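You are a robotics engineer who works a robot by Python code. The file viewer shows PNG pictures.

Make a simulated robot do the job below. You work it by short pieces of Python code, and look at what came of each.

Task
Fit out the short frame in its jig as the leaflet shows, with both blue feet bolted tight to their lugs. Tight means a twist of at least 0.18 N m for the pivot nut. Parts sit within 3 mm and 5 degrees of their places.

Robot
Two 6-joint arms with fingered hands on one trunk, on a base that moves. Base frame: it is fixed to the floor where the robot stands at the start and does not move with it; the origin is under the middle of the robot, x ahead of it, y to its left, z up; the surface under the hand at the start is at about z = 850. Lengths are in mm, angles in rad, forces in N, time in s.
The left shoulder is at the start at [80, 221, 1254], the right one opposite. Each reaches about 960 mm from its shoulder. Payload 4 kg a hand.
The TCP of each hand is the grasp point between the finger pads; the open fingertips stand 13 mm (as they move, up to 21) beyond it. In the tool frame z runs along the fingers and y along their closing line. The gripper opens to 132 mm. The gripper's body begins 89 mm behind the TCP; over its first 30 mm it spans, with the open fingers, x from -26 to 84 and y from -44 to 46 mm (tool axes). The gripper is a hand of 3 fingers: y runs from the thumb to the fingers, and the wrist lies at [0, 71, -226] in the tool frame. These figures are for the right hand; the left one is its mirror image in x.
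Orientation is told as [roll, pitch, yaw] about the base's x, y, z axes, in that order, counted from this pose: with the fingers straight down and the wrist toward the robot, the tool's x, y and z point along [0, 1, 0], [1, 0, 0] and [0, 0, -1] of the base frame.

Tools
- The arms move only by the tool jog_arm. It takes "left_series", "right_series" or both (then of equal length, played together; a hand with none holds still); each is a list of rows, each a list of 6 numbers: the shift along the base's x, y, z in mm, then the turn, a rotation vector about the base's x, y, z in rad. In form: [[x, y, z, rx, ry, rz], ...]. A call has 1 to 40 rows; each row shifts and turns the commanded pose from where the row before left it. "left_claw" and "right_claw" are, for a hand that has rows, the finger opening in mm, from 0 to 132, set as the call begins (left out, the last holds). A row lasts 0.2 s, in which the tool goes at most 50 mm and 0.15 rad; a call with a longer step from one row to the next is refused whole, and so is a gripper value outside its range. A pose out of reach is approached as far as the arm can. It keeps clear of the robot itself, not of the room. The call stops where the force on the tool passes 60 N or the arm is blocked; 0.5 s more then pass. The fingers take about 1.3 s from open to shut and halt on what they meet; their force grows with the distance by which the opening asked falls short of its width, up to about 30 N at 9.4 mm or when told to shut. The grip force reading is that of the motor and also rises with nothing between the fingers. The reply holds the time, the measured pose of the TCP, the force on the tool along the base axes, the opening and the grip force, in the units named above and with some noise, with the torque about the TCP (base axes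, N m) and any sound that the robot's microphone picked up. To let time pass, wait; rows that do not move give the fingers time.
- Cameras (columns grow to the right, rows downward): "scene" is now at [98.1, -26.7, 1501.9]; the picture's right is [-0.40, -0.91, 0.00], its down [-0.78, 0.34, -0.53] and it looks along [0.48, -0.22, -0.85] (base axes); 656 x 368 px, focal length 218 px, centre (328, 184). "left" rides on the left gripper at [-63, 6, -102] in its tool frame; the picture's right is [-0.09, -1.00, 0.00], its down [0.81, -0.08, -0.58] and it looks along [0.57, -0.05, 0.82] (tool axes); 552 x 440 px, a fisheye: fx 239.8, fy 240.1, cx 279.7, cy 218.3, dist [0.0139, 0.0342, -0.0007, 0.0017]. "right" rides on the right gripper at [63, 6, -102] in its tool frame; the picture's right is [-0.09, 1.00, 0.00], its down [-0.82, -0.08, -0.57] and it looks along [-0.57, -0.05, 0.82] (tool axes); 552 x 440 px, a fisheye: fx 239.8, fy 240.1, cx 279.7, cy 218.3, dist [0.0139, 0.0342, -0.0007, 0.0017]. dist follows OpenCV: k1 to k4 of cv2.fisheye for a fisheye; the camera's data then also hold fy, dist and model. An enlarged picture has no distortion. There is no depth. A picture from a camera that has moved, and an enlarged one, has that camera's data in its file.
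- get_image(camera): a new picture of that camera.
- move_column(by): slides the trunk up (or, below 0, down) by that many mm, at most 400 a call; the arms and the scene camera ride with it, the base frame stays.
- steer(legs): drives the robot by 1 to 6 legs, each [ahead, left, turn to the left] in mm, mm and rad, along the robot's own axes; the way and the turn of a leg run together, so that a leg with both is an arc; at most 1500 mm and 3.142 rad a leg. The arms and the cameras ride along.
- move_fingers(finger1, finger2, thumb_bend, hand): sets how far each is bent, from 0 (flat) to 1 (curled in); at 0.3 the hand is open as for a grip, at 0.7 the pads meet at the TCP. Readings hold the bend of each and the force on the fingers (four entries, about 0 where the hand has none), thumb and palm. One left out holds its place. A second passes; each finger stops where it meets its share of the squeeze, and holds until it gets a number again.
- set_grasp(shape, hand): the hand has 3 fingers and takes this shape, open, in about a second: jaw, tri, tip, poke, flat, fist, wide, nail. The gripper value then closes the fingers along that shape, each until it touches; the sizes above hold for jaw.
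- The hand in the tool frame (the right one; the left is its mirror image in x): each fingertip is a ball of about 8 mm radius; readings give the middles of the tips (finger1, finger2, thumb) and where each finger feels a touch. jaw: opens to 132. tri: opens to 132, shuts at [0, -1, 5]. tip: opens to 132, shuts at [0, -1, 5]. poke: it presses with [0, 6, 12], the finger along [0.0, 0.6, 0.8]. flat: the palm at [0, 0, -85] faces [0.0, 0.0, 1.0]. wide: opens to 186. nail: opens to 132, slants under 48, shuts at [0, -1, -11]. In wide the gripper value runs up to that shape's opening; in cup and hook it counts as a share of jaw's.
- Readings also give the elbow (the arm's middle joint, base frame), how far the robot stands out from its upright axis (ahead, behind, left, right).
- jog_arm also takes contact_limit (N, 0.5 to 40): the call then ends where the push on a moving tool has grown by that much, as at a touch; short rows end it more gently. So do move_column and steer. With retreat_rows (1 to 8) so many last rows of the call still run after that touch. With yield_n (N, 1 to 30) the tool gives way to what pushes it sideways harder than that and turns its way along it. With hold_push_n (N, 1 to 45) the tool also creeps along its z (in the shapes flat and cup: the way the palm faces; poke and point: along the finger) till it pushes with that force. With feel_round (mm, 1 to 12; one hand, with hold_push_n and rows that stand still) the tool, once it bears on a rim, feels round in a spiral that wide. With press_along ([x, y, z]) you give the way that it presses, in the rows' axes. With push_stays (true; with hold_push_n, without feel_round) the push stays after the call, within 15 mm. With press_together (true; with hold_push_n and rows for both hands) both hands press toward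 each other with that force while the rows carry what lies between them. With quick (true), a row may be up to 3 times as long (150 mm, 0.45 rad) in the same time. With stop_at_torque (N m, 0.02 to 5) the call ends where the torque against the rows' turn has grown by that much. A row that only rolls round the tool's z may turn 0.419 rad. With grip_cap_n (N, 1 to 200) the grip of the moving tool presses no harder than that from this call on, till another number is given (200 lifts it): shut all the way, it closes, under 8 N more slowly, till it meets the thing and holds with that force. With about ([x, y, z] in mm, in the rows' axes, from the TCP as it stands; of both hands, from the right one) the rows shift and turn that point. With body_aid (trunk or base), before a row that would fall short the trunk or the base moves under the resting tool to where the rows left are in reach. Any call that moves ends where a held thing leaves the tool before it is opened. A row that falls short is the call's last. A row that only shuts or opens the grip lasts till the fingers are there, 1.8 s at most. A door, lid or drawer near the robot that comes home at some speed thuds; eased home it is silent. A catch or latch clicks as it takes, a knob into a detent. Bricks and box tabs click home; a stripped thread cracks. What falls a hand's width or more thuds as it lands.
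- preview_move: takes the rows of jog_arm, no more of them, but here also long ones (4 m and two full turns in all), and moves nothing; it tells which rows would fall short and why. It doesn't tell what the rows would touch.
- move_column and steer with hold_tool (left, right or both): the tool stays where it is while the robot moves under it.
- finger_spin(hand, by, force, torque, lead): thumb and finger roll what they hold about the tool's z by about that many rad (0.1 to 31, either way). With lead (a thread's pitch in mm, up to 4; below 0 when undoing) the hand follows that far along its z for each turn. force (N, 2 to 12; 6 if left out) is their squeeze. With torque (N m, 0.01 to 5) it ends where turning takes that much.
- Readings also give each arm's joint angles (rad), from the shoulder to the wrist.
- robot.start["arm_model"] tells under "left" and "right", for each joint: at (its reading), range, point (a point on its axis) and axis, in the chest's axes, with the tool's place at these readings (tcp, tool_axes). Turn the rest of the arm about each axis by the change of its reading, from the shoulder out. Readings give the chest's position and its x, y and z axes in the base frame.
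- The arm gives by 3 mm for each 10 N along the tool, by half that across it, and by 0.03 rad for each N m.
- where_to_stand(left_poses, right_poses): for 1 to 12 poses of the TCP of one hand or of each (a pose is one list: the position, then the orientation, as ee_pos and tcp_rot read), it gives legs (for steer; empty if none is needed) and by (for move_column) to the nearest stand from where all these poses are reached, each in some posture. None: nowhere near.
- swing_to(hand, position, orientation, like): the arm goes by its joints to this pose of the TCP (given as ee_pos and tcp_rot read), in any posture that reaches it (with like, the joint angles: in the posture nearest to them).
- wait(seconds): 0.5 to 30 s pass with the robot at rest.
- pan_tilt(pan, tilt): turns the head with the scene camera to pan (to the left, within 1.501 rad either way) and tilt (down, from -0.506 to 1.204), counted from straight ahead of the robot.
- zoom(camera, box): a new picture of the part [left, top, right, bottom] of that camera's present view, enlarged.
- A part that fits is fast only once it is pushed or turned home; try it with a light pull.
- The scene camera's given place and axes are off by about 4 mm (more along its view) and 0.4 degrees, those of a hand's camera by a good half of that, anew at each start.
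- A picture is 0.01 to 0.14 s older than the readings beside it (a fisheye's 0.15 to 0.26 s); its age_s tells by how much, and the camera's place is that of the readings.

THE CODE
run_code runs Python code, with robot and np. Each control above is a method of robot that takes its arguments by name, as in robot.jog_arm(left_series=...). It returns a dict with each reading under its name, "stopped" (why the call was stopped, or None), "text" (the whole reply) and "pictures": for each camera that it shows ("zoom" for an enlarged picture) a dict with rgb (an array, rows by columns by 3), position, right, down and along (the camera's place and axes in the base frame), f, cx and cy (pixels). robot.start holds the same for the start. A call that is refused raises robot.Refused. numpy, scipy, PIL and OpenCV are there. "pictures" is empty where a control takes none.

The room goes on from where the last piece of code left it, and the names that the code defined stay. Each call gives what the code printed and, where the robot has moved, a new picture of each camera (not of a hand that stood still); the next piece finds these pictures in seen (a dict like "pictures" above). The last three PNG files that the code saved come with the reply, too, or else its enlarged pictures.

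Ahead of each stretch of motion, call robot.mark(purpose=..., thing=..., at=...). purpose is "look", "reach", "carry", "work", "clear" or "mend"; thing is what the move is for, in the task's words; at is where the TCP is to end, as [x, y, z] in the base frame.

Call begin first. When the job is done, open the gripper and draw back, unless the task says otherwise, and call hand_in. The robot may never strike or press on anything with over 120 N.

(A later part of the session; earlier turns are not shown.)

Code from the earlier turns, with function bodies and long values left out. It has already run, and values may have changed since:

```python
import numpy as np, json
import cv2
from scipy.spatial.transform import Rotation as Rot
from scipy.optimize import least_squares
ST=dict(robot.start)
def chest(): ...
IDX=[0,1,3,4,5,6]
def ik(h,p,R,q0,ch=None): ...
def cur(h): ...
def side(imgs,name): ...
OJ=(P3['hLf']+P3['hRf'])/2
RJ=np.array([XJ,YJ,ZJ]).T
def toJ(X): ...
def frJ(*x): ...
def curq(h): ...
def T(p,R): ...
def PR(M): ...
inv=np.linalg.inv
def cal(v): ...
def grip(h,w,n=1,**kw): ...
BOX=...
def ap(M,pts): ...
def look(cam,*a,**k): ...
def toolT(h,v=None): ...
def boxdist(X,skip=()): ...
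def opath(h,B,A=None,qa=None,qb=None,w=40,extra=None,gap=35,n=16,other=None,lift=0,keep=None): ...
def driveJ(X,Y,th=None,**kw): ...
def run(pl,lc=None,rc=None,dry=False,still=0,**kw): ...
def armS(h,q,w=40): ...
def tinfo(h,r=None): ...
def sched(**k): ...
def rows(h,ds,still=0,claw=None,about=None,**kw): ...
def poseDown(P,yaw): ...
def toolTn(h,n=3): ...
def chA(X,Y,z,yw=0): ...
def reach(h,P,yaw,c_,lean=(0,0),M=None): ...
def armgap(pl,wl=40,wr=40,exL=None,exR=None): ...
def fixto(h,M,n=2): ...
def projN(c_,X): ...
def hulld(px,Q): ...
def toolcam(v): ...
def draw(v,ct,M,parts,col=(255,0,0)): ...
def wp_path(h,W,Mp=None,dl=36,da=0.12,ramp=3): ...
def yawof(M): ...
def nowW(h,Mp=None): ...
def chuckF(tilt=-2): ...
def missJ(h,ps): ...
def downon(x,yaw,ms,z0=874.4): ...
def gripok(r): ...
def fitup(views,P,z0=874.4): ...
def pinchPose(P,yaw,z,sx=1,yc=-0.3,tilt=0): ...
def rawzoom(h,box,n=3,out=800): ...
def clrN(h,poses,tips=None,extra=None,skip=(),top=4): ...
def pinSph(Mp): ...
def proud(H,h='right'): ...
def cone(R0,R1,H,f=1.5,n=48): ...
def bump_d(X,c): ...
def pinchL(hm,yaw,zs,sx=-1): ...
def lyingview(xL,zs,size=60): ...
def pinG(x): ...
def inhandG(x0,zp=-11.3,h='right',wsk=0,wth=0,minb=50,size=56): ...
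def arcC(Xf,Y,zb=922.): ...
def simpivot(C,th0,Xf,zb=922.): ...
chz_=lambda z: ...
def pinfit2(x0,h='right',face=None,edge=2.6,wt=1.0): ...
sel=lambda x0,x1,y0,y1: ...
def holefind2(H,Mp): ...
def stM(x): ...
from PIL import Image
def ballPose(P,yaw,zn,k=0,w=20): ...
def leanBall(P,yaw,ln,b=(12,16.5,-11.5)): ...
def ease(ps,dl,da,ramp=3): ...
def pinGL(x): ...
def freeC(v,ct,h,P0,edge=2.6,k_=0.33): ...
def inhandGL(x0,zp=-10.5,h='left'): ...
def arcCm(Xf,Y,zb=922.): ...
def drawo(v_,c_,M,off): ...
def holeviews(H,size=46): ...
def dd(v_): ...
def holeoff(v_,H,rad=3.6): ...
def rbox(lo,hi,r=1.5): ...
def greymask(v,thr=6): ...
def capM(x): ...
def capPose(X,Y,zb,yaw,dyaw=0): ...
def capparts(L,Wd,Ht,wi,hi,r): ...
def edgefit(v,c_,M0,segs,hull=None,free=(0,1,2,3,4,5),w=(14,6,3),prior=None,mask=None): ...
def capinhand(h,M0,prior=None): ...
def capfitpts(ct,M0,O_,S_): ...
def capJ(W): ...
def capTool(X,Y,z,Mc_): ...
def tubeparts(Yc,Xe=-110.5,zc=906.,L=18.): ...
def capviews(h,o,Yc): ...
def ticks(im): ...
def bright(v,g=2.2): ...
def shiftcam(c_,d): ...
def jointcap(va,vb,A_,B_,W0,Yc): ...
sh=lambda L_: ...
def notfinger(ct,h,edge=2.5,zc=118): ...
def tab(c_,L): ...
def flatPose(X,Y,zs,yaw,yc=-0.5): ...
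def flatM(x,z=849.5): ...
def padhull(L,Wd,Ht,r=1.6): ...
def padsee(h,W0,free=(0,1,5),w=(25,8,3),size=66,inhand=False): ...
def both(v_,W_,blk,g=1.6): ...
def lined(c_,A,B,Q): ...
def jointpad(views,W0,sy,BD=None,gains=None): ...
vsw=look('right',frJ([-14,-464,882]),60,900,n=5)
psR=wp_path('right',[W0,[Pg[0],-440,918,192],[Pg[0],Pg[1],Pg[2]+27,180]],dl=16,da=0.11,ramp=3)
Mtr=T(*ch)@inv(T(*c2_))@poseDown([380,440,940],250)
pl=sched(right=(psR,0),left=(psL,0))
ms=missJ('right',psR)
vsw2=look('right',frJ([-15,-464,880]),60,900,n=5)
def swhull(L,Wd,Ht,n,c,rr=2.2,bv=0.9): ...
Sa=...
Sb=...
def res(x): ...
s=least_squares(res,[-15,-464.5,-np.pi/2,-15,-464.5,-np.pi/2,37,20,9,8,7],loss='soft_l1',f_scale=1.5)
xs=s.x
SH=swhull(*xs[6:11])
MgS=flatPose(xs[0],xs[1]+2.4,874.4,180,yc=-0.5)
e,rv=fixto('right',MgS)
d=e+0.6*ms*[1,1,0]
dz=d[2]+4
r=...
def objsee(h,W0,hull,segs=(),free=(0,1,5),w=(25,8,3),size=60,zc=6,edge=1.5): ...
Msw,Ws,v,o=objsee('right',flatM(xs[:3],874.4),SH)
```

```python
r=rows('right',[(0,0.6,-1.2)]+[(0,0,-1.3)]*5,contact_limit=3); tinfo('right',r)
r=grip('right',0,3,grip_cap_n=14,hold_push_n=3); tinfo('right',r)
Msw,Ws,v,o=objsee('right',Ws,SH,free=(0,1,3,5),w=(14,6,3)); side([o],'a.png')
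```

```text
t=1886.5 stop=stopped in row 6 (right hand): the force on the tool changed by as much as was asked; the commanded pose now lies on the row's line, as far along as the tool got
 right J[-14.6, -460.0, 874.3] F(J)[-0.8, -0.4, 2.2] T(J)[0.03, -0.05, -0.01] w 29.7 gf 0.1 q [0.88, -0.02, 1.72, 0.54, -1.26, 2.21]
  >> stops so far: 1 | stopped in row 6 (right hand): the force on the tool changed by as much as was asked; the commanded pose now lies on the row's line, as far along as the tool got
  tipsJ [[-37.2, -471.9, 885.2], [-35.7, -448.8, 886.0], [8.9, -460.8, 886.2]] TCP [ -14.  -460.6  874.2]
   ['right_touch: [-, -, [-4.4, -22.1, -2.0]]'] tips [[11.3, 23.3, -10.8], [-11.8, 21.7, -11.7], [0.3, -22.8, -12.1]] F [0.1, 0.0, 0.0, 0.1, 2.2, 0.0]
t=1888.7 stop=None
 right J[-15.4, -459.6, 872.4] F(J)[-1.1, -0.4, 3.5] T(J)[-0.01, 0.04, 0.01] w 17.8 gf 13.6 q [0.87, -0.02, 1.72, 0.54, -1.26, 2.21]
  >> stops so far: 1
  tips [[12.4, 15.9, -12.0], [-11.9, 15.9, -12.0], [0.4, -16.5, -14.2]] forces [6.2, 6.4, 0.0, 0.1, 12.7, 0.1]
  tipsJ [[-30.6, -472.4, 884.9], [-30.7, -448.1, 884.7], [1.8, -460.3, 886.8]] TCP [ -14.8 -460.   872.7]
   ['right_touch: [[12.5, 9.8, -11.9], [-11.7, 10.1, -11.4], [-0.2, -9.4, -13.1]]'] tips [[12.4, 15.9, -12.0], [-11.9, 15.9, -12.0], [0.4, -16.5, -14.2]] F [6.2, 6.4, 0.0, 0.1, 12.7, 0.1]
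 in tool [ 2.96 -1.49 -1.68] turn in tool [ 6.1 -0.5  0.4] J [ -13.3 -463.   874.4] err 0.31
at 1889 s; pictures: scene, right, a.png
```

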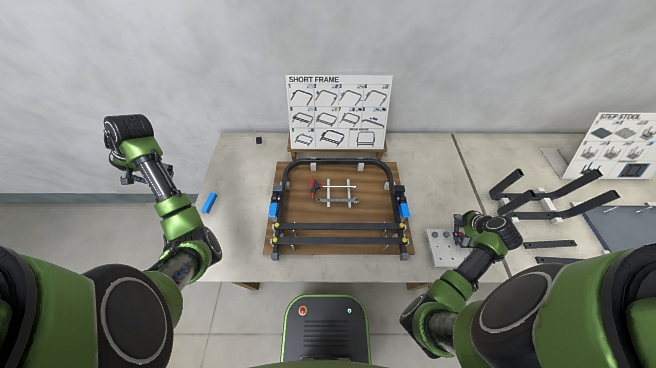

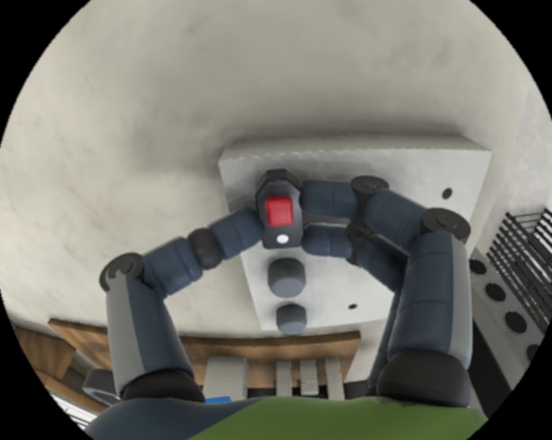

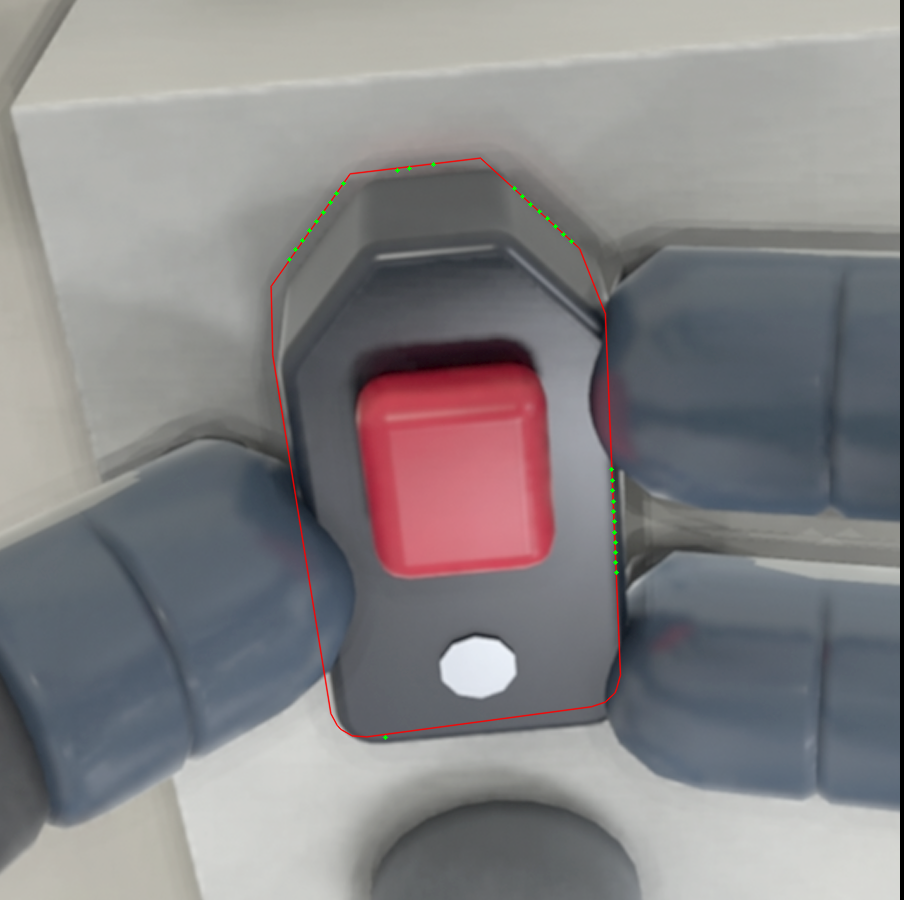

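```python
import time, inspect, linecache
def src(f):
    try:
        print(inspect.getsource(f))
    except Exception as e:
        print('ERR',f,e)
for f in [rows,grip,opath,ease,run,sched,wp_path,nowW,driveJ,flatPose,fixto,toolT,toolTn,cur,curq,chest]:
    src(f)
```

```text
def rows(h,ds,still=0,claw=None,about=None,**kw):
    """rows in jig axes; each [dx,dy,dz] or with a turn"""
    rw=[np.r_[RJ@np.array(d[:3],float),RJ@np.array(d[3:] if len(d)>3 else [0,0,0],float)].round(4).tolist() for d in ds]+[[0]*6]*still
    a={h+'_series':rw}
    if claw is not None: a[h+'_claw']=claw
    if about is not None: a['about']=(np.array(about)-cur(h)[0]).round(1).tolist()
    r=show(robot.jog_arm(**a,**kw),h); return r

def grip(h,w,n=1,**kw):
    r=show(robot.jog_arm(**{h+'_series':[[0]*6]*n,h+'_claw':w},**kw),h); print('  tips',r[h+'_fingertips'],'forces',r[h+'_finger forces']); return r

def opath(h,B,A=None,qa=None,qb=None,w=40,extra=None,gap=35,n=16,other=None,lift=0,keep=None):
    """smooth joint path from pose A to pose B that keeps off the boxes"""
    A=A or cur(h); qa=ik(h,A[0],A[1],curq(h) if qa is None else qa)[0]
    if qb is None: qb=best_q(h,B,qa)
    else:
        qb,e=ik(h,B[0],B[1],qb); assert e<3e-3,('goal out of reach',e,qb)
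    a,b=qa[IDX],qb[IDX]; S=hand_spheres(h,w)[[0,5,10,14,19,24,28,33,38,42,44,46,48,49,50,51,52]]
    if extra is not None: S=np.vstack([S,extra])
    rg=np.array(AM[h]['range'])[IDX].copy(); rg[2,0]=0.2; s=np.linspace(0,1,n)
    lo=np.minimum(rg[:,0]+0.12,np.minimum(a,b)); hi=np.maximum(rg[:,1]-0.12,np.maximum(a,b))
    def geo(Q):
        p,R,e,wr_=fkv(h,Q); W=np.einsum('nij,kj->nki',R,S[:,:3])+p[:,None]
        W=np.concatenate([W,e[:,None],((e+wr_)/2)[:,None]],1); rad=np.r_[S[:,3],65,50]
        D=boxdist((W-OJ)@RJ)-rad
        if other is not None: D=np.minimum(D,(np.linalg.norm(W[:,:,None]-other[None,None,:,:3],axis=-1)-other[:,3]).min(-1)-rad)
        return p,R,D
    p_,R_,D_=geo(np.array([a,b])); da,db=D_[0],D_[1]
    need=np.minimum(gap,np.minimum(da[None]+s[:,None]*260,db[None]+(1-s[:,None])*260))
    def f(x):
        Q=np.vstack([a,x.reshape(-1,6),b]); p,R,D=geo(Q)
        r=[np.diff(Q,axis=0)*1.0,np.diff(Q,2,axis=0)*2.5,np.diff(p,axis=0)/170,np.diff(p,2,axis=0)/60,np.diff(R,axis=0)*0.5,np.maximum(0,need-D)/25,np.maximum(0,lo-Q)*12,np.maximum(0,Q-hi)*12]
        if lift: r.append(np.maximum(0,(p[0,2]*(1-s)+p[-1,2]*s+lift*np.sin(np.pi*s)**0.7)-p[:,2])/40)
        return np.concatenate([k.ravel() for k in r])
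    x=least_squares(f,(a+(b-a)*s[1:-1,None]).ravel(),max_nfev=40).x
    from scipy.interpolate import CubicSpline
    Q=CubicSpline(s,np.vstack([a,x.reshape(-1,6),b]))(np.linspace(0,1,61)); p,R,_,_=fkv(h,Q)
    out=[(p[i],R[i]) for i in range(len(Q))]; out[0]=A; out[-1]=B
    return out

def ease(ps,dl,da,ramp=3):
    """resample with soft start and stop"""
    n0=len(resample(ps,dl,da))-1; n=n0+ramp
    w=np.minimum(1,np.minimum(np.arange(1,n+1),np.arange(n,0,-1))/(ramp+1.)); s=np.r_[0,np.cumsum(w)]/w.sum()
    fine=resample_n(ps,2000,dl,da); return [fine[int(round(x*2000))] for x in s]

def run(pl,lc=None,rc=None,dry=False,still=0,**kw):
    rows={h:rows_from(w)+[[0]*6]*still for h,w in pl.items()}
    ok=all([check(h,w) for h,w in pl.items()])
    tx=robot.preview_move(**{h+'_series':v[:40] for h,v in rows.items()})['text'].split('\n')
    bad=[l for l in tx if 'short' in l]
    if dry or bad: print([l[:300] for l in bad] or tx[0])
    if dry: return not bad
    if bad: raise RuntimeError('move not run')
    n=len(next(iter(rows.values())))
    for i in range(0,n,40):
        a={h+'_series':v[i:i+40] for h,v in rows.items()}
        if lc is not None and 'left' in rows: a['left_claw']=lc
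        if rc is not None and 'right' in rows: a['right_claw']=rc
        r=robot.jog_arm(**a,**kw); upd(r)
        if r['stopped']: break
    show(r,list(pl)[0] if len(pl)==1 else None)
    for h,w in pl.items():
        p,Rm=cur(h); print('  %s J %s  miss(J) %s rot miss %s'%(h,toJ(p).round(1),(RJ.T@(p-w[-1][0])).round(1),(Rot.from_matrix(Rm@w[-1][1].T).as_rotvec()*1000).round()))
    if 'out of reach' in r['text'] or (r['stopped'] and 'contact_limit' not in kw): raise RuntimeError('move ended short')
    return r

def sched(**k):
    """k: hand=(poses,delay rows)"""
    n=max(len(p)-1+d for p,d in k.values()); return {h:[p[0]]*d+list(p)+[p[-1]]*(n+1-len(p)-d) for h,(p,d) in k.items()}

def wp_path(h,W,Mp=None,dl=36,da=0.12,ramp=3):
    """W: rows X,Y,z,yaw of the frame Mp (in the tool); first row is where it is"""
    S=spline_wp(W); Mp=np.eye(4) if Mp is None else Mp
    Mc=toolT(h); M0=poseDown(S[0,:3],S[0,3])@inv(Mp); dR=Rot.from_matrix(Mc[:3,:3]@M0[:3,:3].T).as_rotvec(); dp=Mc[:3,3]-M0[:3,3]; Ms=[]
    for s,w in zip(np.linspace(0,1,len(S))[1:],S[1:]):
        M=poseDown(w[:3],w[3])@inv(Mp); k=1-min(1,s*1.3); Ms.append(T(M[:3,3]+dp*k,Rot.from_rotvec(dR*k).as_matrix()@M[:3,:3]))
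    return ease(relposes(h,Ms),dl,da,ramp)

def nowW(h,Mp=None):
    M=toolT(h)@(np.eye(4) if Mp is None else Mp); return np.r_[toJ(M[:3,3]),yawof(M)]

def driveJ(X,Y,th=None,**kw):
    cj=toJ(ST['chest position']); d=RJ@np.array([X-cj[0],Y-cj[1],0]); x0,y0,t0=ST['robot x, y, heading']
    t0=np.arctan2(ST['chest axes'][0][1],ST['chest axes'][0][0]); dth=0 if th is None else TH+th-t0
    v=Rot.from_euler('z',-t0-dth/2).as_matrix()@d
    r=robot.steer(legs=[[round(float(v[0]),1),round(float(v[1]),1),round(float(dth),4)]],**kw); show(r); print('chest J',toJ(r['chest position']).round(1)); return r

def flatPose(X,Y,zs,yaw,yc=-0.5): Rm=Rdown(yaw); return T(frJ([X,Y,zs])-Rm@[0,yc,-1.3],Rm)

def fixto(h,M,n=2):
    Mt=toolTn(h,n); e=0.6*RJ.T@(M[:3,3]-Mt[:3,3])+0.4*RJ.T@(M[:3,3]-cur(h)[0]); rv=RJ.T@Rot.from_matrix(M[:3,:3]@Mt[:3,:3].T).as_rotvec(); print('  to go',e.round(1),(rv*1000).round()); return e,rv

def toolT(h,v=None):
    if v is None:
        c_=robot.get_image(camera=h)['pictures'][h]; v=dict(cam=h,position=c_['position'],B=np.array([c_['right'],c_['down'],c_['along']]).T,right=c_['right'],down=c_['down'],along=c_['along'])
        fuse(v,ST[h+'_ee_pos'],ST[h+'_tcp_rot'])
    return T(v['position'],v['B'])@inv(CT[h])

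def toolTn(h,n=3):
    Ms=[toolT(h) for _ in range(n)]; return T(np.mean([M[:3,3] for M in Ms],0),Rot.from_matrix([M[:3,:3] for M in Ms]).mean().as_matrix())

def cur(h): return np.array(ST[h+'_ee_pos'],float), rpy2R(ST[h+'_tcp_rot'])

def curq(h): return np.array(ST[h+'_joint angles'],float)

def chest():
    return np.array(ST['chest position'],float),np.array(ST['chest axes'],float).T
at 1889 s; pictures: none, as the robot has not moved
```

```python
ks=sorted([k for k in linecache.cache if k.startswith('code')],key=lambda s:int(''.join(c for c in s if c.isdigit()) or 0))
robot.mark(purpose="carry", thing="switch", at=(cur('right')[0]+[0,0,42]).round(1).tolist())
r=rows('right',[(0,0,3),(0,0,5),(0,0,7),(0,0,8),(0,0,8),(0,0,7),(0,0,4)],still=3); tinfo('right',r)
BOX.pop('switch',None)
Mt=toolT('right'); Msw0=T([1.8,0,-2],np.diag([1,-1,-1.])@np.eye(3))
print(Msw.round(2))
vs1=look('right',ap(Mt,[[1.8,0,-2]])[0],70,900,n=5)
vs2=look('scene',ap(Mt,[[1.8,0,-2]])[0],80,900,n=6)
side([ticks(bright(vs1,1.5)),ticks(bright(vs2,1.5))],'a.png')
```

```text
t=1890.7 stop=None
 right J[-14.1, -461.3, 913.9] F(J)[-0.4, -0.7, 0.2] T(J)[-0.05, -0.02, 0.01] w 16.2 gf 14.2 q [0.88, -0.01, 1.83, 0.52, -1.36, 2.27]
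  >> stops so far: 1
  tipsJ [[-29.7, -472.7, 925.5], [-29.7, -448.6, 925.4], [2.2, -461.7, 926.6]] TCP [ -14.1 -461.1  914. ]
   ['right_touch: [[12.0, 10.0, -11.2], [-10.5, 10.2, -10.7], [-0.2, -10.3, -12.0]]'] tips [[11.6, 15.7, -11.3], [-12.5, 15.7, -11.4], [0.7, -16.2, -12.7]] F [5.6, 5.6, 0.1, 0.0, 11.1, 0.0]
[[ 1.    0.01  0.01  2.96]
 [ 0.01 -0.99  0.11 -1.49]
 [ 0.01 -0.11 -0.99 -1.68]
 [ 0.    0.    0.    1.  ]]
at 1891 s; pictures: scene, right, a.png
```

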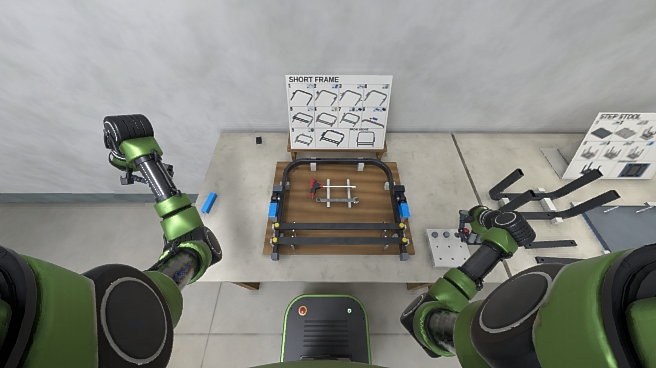

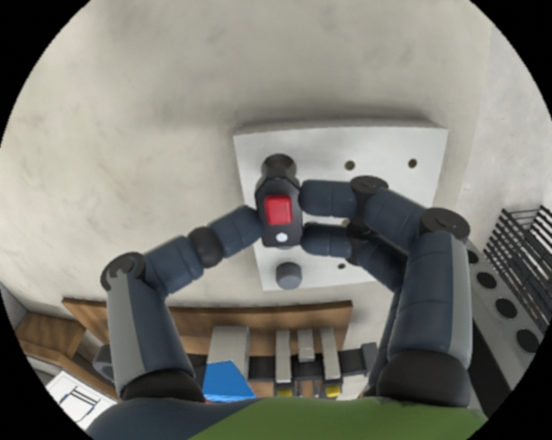

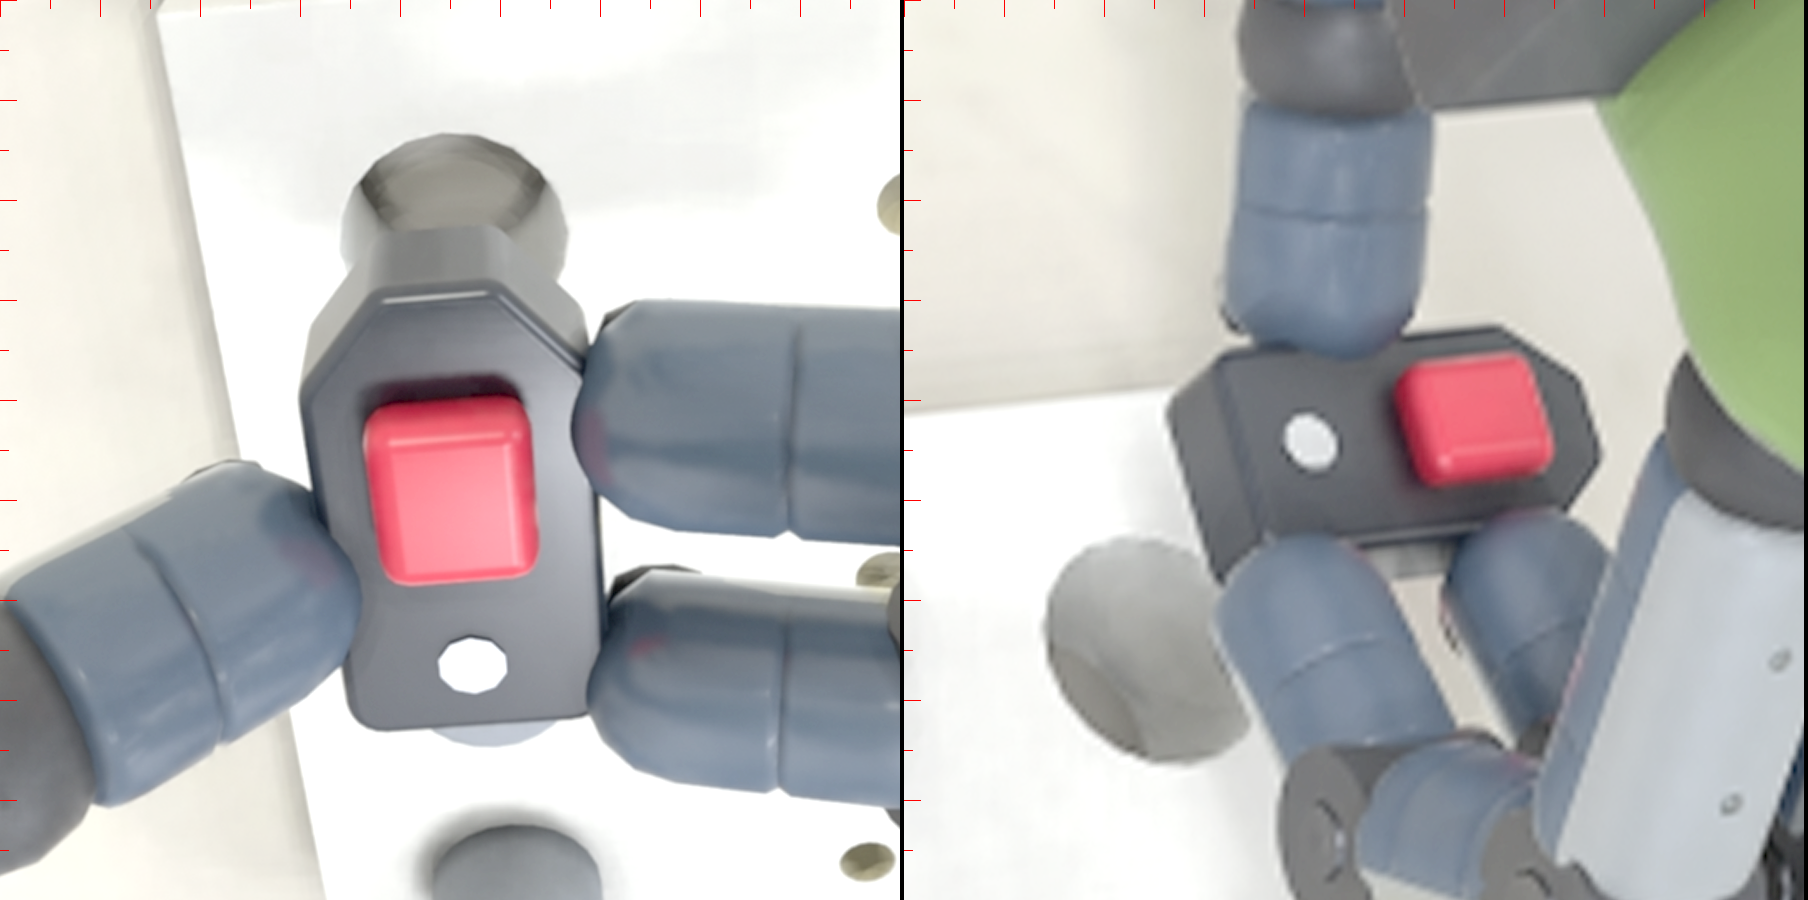

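```python
ct=toolcam(vs1)
sil=np.array([(385,231),(495,226),(520,240),(560,285),(585,325),(603,560),(606,620),(560,717),(470,724),(380,730),(355,715),(343,660),(312,470),(301,400),(308,335),(340,285),(370,243)],float)
topn=[(385,298),(485,292)]
def res(x):
    M=T(x[:3],Rot.from_rotvec(x[3:]).as_matrix()@np.diag([1,-1,-1.]))
    return np.r_[hulld(projN(ct,ap(M,SH)),sil),lined(ct,*ap(M,[[xs[6]/2-.3,-3,xs[8]-0.3],[xs[6]/2-.3,3,xs[8]-0.3]]),topn),(x[2]+2)/0.4,x[3:5]/0.02]
s=least_squares(res,[1.8,0,-2,0,0,0],loss='soft_l1',f_scale=1.5,x_scale=[1,1,1,.03,.03,.03]); print(s.x[:3].round(2),np.degrees(s.x[3:]).round(1),np.sqrt(np.mean(s.fun**2)),xs[6:])
Msw=T(s.x[:3],Rot.from_rotvec(s.x[3:]).as_matrix()@np.diag([1,-1,-1.]))
o1=draw(vs1,ct,Msw,[SH]); o2=draw(vs2,cal(vs2),Mt@Msw,[SH]); side([o1,o2],'a.png')
z1=rawzoom('scene',[350,104,394,130],n=4,out=1000); z2=rawzoom('scene',[286,124,390,152],n=4,out=1500)
Image.fromarray(z1).save('b.png'); Image.fromarray(z2).save('c.png')
```

```text
[ 2.75 -0.36 -1.3 ] [0.7 0.1 0.2] 1.5907371542304518 [37.07 19.96 10.69  8.14  6.97]
at 1891 s; pictures: a.png, b.png, c.png
```

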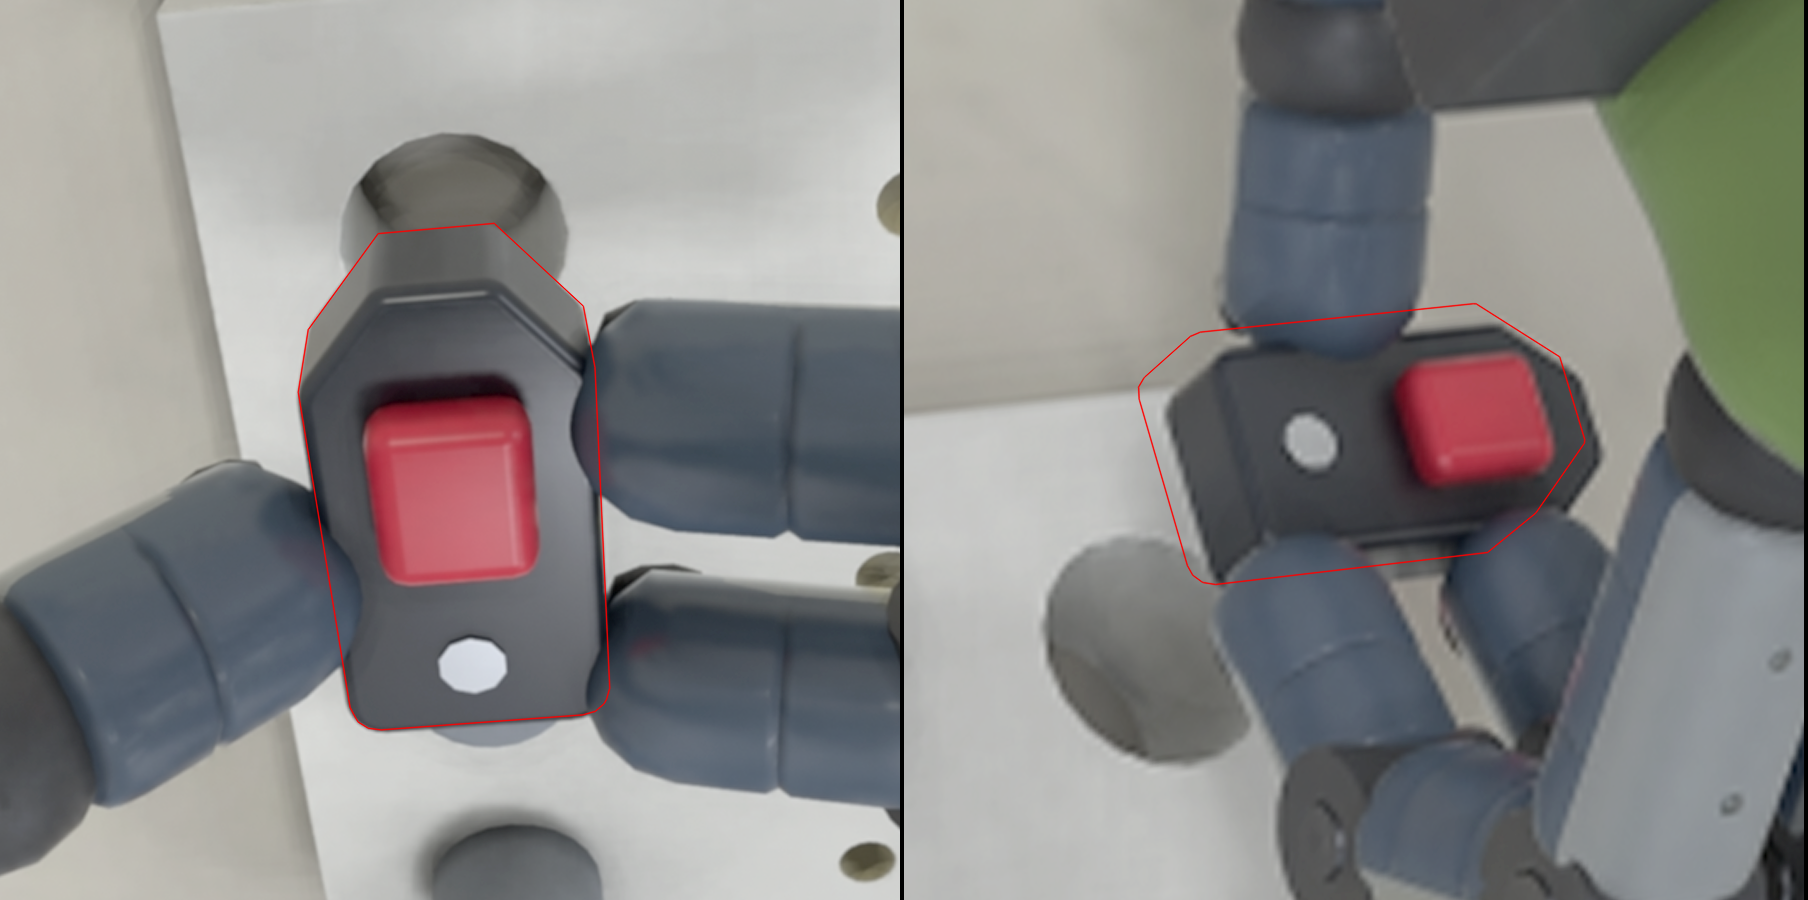

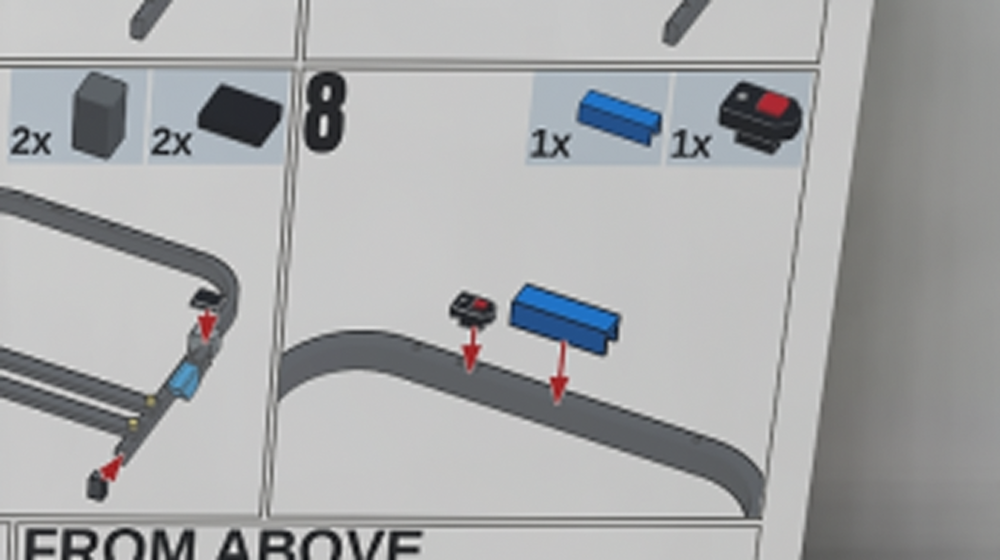

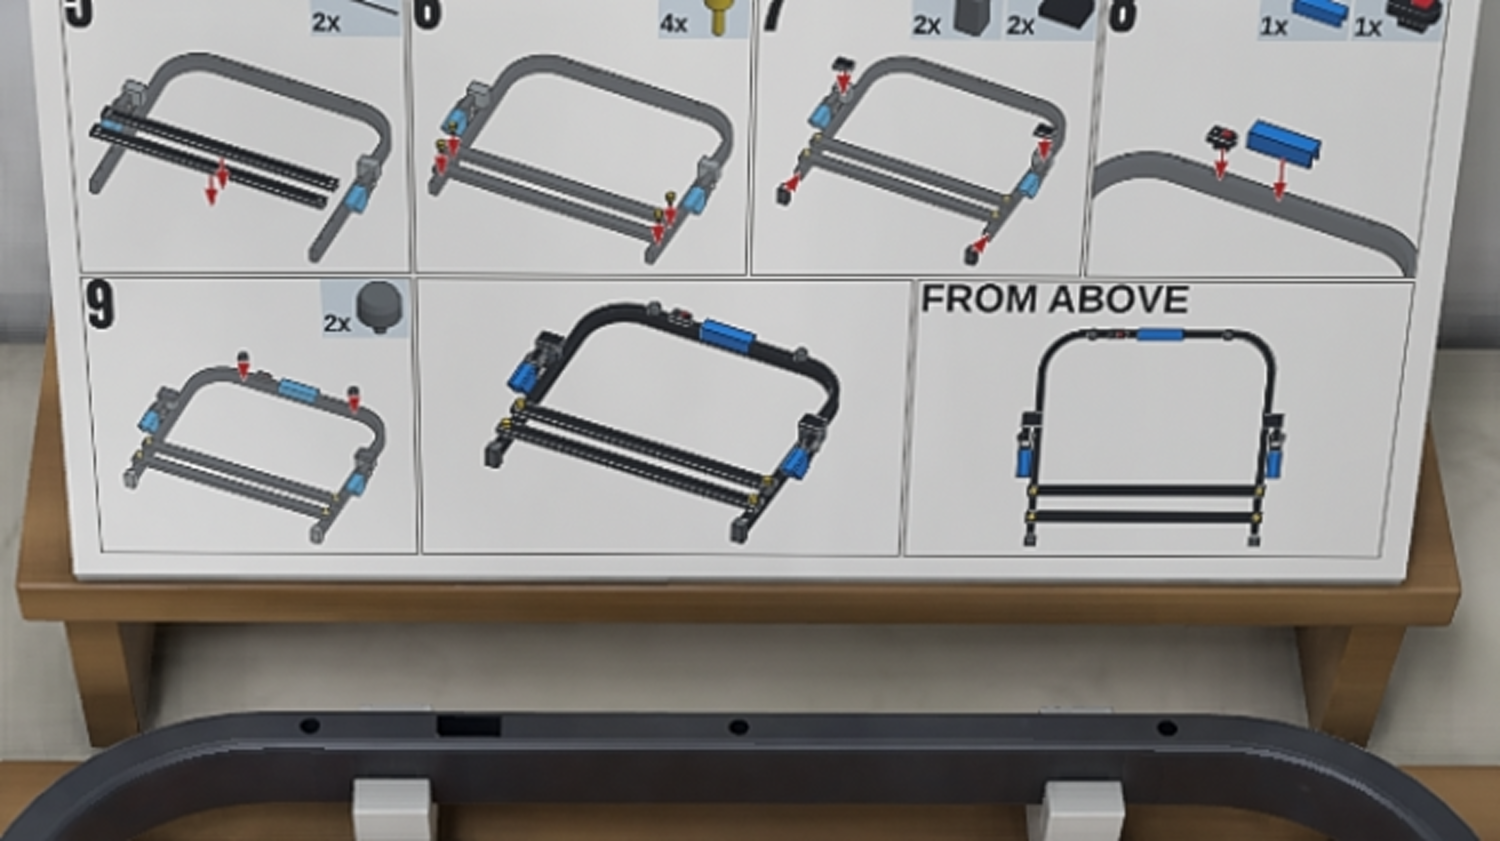

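```python
ch=chest(); print(toJ(ch[0]))
L=[('pad1','left',(499,404,848),282),('blk','left',(147.5,243,950),180),('blkH','left',(147.5,243,975),180),('grip','left',(129,553,850),260),('tC','left',(323,0,915),180),('sw','right',(323,87,921),180),('tL','right',(323,135,921),140)]
for S in((-330,200,-30),(-330,230,-30),(-310,200,-30),(-330,200,-20)):
    for z in(1320,1350,1380,1410):
        print(S,z,tab(chA(S[0],S[1],z,S[2]),L))
print(ST.keys())
print([ (k,ST[k]) for k in ST if 'stand' in k or 'out' in k])
```

```text
[-404.08   50.71 1467.7 ]
(-330, 200, -30) 1320 [('pad1', 0.28, -1.3), ('blk', 0.05, -2.9), ('blkH', 0.01, -2.9), ('grip', 0.31, -2.4), ('tC', 0.48, -2.5), ('sw', 0.05, -3.0), ('tL', 0.45, -2.1)]
(-330, 200, -30) 1350 [('pad1', -0.07, -1.2), ('blk', 0.1, -2.8), ('blkH', 0.05, -2.8), ('grip', 0.28, -2.3), ('tC', 0.51, -2.5), ('sw', 0.07, -2.9), ('tL', 0.35, -2.0)]
(-330, 200, -30) 1380 [('pad1', -0.47, -1.2), ('blk', 0.15, -2.8), ('blkH', 0.1, -2.8), ('grip', 0.26, -2.2), ('tC', 0.54, -2.5), ('sw', 0.08, -2.9), ('tL', 0.18, -1.9)]
(-330, 200, -30) 1410 [('pad1', -0.92, -1.1), ('blk', 0.2, -2.8), ('blkH', 0.16, -2.8), ('grip', 0.25, -2.2), ('tC', 0.58, -2.4), ('sw', 0.1, -2.9), ('tL', -0.21, -1.8)]
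(-330, 230, -30) 1320 [('pad1', 0.25, -1.3), ('blk', 0.08, -2.8), ('blkH', 0.05, -2.8), ('grip', 0.28, -2.3), ('tC', 0.52, -2.5), ('sw', 0.0, -3.0), ('tL', 0.54, -2.1)]
(-330, 230, -30) 1350 [('pad1', -0.11, -1.2), ('blk', 0.13, -2.8), ('blkH', 0.09, -2.8), ('grip', 0.25, -2.2), ('tC', 0.56, -2.4), ('sw', 0.01, -3.0), ('tL', 0.46, -2.1)]
(-330, 230, -30) 1380 [('pad1', -0.52, -1.1), ('blk', 0.19, -2.7), ('blkH', 0.14, -2.7), ('grip', 0.23, -2.2), ('tC', 0.59, -2.4), ('sw', 0.02, -3.0), ('tL', 0.34, -2.0)]
(-330, 230, -30) 1410 [('pad1', -0.96, -1.1), ('blk', 0.24, -2.7), ('blkH', 0.2, -2.7), ('grip', 0.22, -2.1), ('tC', 0.63, -2.4), ('sw', 0.03, -3.0), ('tL', 0.12, -1.9)]
(-310, 200, -30) 1320 [('pad1', 0.26, -1.4), ('blk', 0.0, -2.8), ('blkH', -0.46, -2.9), ('grip', 0.26, -2.4), ('tC', 0.47, -2.5), ('sw', 0.05, -3.0), ('tL', 0.61, -2.1)]
(-310, 200, -30) 1350 [('pad1', 0.34, -1.3), ('blk', 0.05, -2.8), ('blkH', 0.01, -2.8), ('grip', 0.23, -2.3), ('tC', 0.52, -2.5), ('sw', 0.06, -2.9), ('tL', 0.56, -2.1)]
(-310, 200, -30) 1380 [('pad1', 0.17, -1.2), ('blk', 0.11, -2.8), ('blkH', 0.06, -2.8), ('grip', 0.21, -2.3), ('tC', 0.55, -2.5), ('sw', 0.08, -2.9), ('tL', 0.46, -2.0)]
(-310, 200, -30) 1410 [('pad1', -0.32, -1.1), ('blk', 0.14, -2.7), ('blkH', 0.12, -2.8), ('grip', 0.2, -2.2), ('tC', 0.59, -2.4), ('sw', 0.09, -2.9), ('tL', 0.32, -2.0)]
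(-330, 200, -20) 1320 [('pad1', -0.65, -1.2), ('blk', 0.15, -2.8), ('blkH', 0.12, -2.9), ('grip', 0.34, -2.3), ('tC', 0.51, -2.5), ('sw', 0.06, -2.9), ('tL', 0.55, -2.1)]
(-330, 200, -20) 1350 [('pad1', -1.0, -1.2), ('blk', 0.2, -2.8), ('blkH', 0.16, -2.8), ('grip', 0.33, -2.2), ('tC', 0.55, -2.5), ('sw', 0.07, -2.9), ('tL', 0.61, -2.1)]
(-330, 200, -20) 1380 [('pad1', -1.4, -1.1), ('blk', 0.25, -2.8), ('blkH', 0.21, -2.8), ('grip', 0.31, -2.2), ('tC', 0.58, -2.4), ('sw', 0.08, -2.9), ('tL', 0.63, -2.1)]
(-330, 200, -20) 1410 [('pad1', -1.85, -1.1), ('blk', 0.28, -2.7), ('blkH', 0.25, -2.8), ('grip', 0.29, -2.1), ('tC', 0.62, -2.4), ('sw', 0.1, -2.9), ('tL', 0.53, -2.0)]
dict_keys(['stopped', 'text', 'time_s', 'left_ee_pos', 'left_tcp_rot', 'left_contact_force', 'left_torque', 'left_width', 'left_finger_force', 'left_shape', 'left_bend', 'left_finger forces', 'left_fingertips', 'left_joint angles', 'left_elbow', 'right_ee_pos', 'right_tcp_rot', 'right_contact_force', 'right_torque', 'right_width', 'right_finger_force', 'right_shape', 'right_bend', 'right_finger forces', 'right_fingertips', 'right_joint angles', 'right_elbow', 'trunk travel left (down, up)', 'robot x, y, heading', 'stands out', 'chest position', 'chest axes', 'head pan, tilt', 'pictures', 'arm_model', "right joints allow a turn about the tool's z of", "left joints allow a turn about the tool's z of", 'left_mean force', 'left_touch', 'right_mean force', 'right_touch', 'right hand out of reach, approached as far as the arm can', 'stopped in row 4 (left hand)', 'stopped in row 5 (left hand)', 'stopped in row 7 (left hand)', 'stopped in row 3 (left hand)', 'stopped in row 6 (right hand)', 'stopped in row 3 (right hand)', 'stopped in row 5 (right hand)', 'stopped in row 4 (right hand)', 'stopped in row 6 (left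 hand)', 'stopped in row 14 (left hand)', 'left_still pressing with', 'the right wrist leant on something, up to 24 N', 'stops so far', 'stopped in row 10 (right hand)', 'the right wrist leant on something, up to 7 N', 'the right wrist leant on something, up to 6 N', 'stopped in row 21 (right hand)', 'heard', 'stopped in row 25 (left hand)', 'right_still pressing with', 'stopped in row 12 (left hand)', 'stopped in row 7 (right hand)', 'stopped in row 8 (right hand)', 'stopped in row 9 (right hand)', 'stopped in row 11 (left hand)', 'stopped in row 12 (right hand)', 'stopped in row 10 (left hand)'])
[('stands out', [570.0, 290.0, 640.0, 598.0]), ("right joints allow a turn about the tool's z of", [0.524, -1.047]), ("left joints allow a turn about the tool's z of", [0.873, -0.349]), ('right hand out of reach, approached as far as the arm can', 'row 3 (row 3: the arm is stretched; short by 2.0 mm and 0.105 rad)')]
at 1891 s; pictures: none, as the robot has not moved
```

```python
S2=(-325,200,-30); c2_=chA(S2[0],S2[1],1325,S2[2]); ch0=ch
for P,yw in(([90,-20,1020],165),([120,-40,1020],165),([140,-60,1020],160),([60,-60,1020],160)):
    Mtr=T(*ch)@inv(T(*c2_))@poseDown(P,yw); print(toJ(Mtr[:3,3]).round(),round(yawof(Mtr)),reach('right',None,yawof(Mtr),ch,M=Mtr))
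Mtr=T(*ch)@inv(T(*c2_))@poseDown([140,-60,1020],160); m,qb=reach('right',None,yawof(Mtr),ch,M=Mtr)
swS=np.array([[2.7+x,0,z,13] for x in(-10,10) for z in(-5,5)])
p1,Rr_=cur('right'); psR=ease([(p1,Rr_)]+opath('right',PR(Mtr),A=(p1+RJ@[0,0,20],Rr_),qb=np.array(qb),w=20,gap=60,extra=swS),40,0.145,3)
print(len(psR)); 
q=curq('right')
for p,R_ in psR[::3]:
    q=ik('right',p,R_,q)[0]; print(toJ(p).round(),round(yawof(T(p,R_))),round(np.degrees(np.arccos(-R_[2,2]))),q[IDX].round(2))
clrN('right',psR[2:],None,extra=swS); pl=sched(right=(psR,0)); 
```

```text
[  65.   68. 1163.] 195 (0.06, [-0.6, 0.35, 0.0, 2.18, -0.22, -1.86, -2.94])
[ 101.   65. 1163.] 195 (0.03, [-0.54, 0.41, 0.0, 2.08, -0.19, -1.81, -2.97])
[ 129.   58. 1163.] 190 (0.08, [-0.51, 0.45, 0.0, 2.01, -0.22, -1.78, -2.93])
[  59.   18. 1163.] 190 (0.05, [-0.51, 0.3, 0.0, 2.27, -0.22, -1.89, -2.95])
49
[ -14. -461.  914.] 180 1 [ 0.87 -0.    1.82  0.52 -1.36  2.28]
[  -7. -454.  942.] 187 5 [ 0.83 -0.01  1.91  0.51 -1.43  2.2 ]
[  14. -430.  964.] 209 16 [ 0.72 -0.05  2.01  0.5  -1.5   1.89]
[  33. -403.  983.] 229 27 [ 0.62 -0.09  2.09  0.47 -1.57  1.57]
[  52. -372. 1000.] 250 38 [ 0.53 -0.14  2.15  0.44 -1.63  1.22]
[  69. -338. 1016.] 270 46 [ 0.45 -0.17  2.2   0.39 -1.69  0.87]
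[  85. -301. 1031.] 293 53 [ 0.38 -0.19  2.24  0.33 -1.74  0.5 ]
[  98. -261. 1046.] 322 57 [ 0.32 -0.19  2.26  0.26 -1.79  0.11]
[ 109. -220. 1060.] 358 59 [ 0.26 -0.16  2.27  0.18 -1.81 -0.27]
[ 118. -179. 1073.] 39 59 [ 0.2  -0.11  2.27  0.11 -1.83 -0.65]
[ 123. -139. 1086.] 73 55 [ 0.12 -0.03  2.26  0.04 -1.84 -1.02]
[ 127. -101. 1099.] 98 49 [ 0.03  0.05  2.23 -0.02 -1.84 -1.38]
[ 129.  -64. 1113.] 120 41 [-0.07  0.15  2.2  -0.08 -1.83 -1.73]
[ 129.  -28. 1126.] 140 31 [-0.19  0.24  2.15 -0.12 -1.82 -2.08]
[ 129.    6. 1141.] 159 20 [-0.32  0.33  2.1  -0.16 -1.8  -2.42]
[ 129.   41. 1155.] 180 7 [-0.45  0.41  2.04 -0.2  -1.79 -2.76]
code658:10: RuntimeWarning: invalid value encountered in arccos
  q=ik('right',p,R_,q)[0]; print(toJ(p).round(),round(yawof(T(p,R_))),round(np.degrees(np.arccos(-R_[2,2]))),q[IDX].round(2))
Traceback (most recent call last):
  File "code658", line 10, in <module>
    q=ik('right',p,R_,q)[0]; print(toJ(p).round(),round(yawof(T(p,R_))),round(np.degrees(np.arccos(-R_[2,2]))),q[IDX].round(2))
                                                                        ~~~~~^^^^^^^^^^^^^^^^^^^^^^^^^^^^^^^^^
ValueError: cannot convert float NaN to integer
at 1891 s; pictures: none, as the robot has not moved
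```

```python
clrN('right',psR[2:],None,extra=swS); pl=sched(right=(psR,0))
Lh=cur('left'); print(min(armgap(dict(right=psR,left=[Lh]*len(psR)))))
if run(pl,dry=True):
    robot.mark(purpose="carry", thing="switch", at=Mtr[:3,3].round(1).tolist())
    r=run(pl,still=2); tinfo('right',r)
    Mt=toolT('right'); vs1=look('right',ap(Mt,[[1.8,0,-2]])[0],70,900,n=3); side([draw(vs1,toolcam(vs1),Msw,[SH])],'a.png')
```

```text
clear right [('bumpers', (32.6, 0, 60)), ('plate', (43.3, 0, 60)), ('footR', (56.0, 13, 38)), ('table', (66.7, 0, 60))]
272
 right: 48 rows, ik err 0.0000, margins [1.   0.27 0.29 2.34 0.17 0.08], end q [-0.51  0.45  0.    2.01 -0.22 -1.78 -2.93], elbow zmin 1091
every row is in reach
 right: 48 rows, ik err 0.0000, margins [1.   0.27 0.29 2.34 0.17 0.08], end q [-0.51  0.45  0.    2.01 -0.22 -1.78 -2.93], elbow zmin 1091
t=1902.3 stop=None
 right J[128.6, 59.0, 1161.3] F(J)[1.0, -0.5, 0.2] T(J)[0.01, 0.01, 0.04] w 16.2 gf 14.5 q [-0.51, 0.44, 2.03, -0.22, -1.79, -2.92]
  >> stops so far: 1
  right J [ 128.6   59.  1161.3]  miss(J) [-0.   0.9 -1.4] rot miss [ 6. -2. -3.]
  tipsJ [[115.2, 45.0, 1173.1], [111.1, 68.8, 1173.4], [144.1, 61.8, 1175.5]] TCP [ 128.7   59.2 1161.9]
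   ['right_touch: [[11.9, 9.8, -11.8], [-10.8, 9.8, -11.0], [0.4, -10.4, -13.0]]'] tips [[11.6, 15.7, -11.3], [-12.5, 15.7, -11.4], [0.0, -15.7, -13.5]] F [6.2, 6.1, 0.0, 0.0, 12.3, 0.0]
at 1902 s; pictures: scene, right, a.png
```

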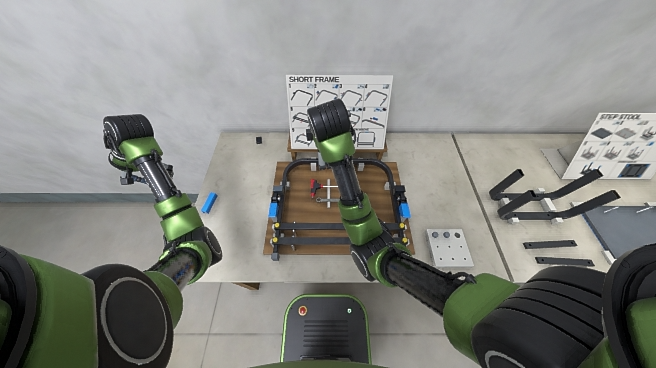

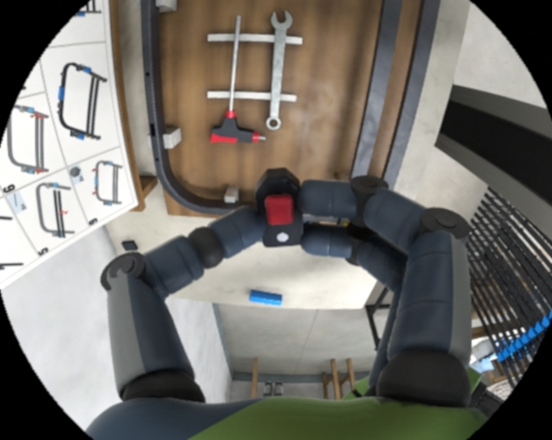

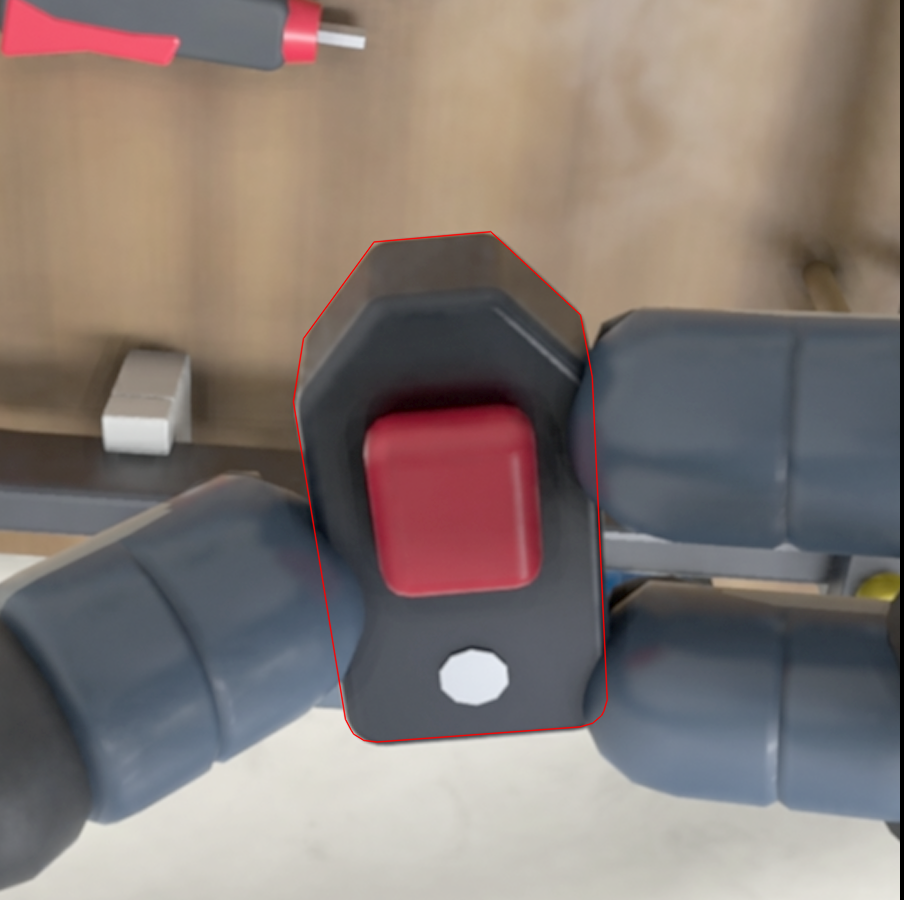

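```python
ch=chest(); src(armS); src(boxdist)
def sweep(c_a,poses):
    out={}
    for h in('left','right'):
        A=armS(h,curq(h),37); best={}
        for c_b in poses:
            M=T(*c_b)@inv(T(*c_a)); X=(ap(M,A[:,:3])-OJ)@RJ
            for n,(lo,hi) in BOX.items():
                d=np.linalg.norm(np.maximum(0,np.maximum(np.array(lo)-X,X-np.array(hi))),axis=1)-A[:,3]
                if n not in best or d.min()<best[n][0]: best[n]=(round(float(d.min())),int(d.argmin()))
        print(h,sorted(best.items(),key=lambda kv:kv[1][0])[:5])
cj=toJ(ch[0])
sweep(ch,[chA(cj[0]+(S2[0]-cj[0])*s,cj[1]+(S2[1]-cj[1])*s,cj[2],S2[2]*s) for s in np.linspace(0,1,9)])
sweep(ch,[chA(S2[0],S2[1],z,S2[2]) for z in(1400,1325)])
print(toJ(ST['left_elbow']),toJ(ST['right_elbow']),ST['trunk travel left (down, up)'])
```

```text
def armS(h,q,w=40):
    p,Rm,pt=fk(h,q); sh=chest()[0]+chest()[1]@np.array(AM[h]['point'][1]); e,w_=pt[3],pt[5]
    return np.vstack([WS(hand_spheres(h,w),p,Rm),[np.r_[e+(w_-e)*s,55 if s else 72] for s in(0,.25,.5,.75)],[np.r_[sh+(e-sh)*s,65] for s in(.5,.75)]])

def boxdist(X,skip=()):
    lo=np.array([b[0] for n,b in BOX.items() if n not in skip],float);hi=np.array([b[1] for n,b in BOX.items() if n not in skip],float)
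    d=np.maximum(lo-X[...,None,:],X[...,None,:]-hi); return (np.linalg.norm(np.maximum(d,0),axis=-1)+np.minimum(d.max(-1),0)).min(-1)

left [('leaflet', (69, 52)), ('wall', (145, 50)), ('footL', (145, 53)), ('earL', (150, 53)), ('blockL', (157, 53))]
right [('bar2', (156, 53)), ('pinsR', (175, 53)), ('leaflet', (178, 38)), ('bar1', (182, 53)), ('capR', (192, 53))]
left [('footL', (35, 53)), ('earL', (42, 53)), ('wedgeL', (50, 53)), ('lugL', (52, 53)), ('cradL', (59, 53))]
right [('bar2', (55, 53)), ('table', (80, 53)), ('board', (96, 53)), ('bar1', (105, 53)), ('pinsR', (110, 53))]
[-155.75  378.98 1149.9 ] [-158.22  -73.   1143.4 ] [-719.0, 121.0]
at 1902 s; pictures: none, as the robot has not moved
```

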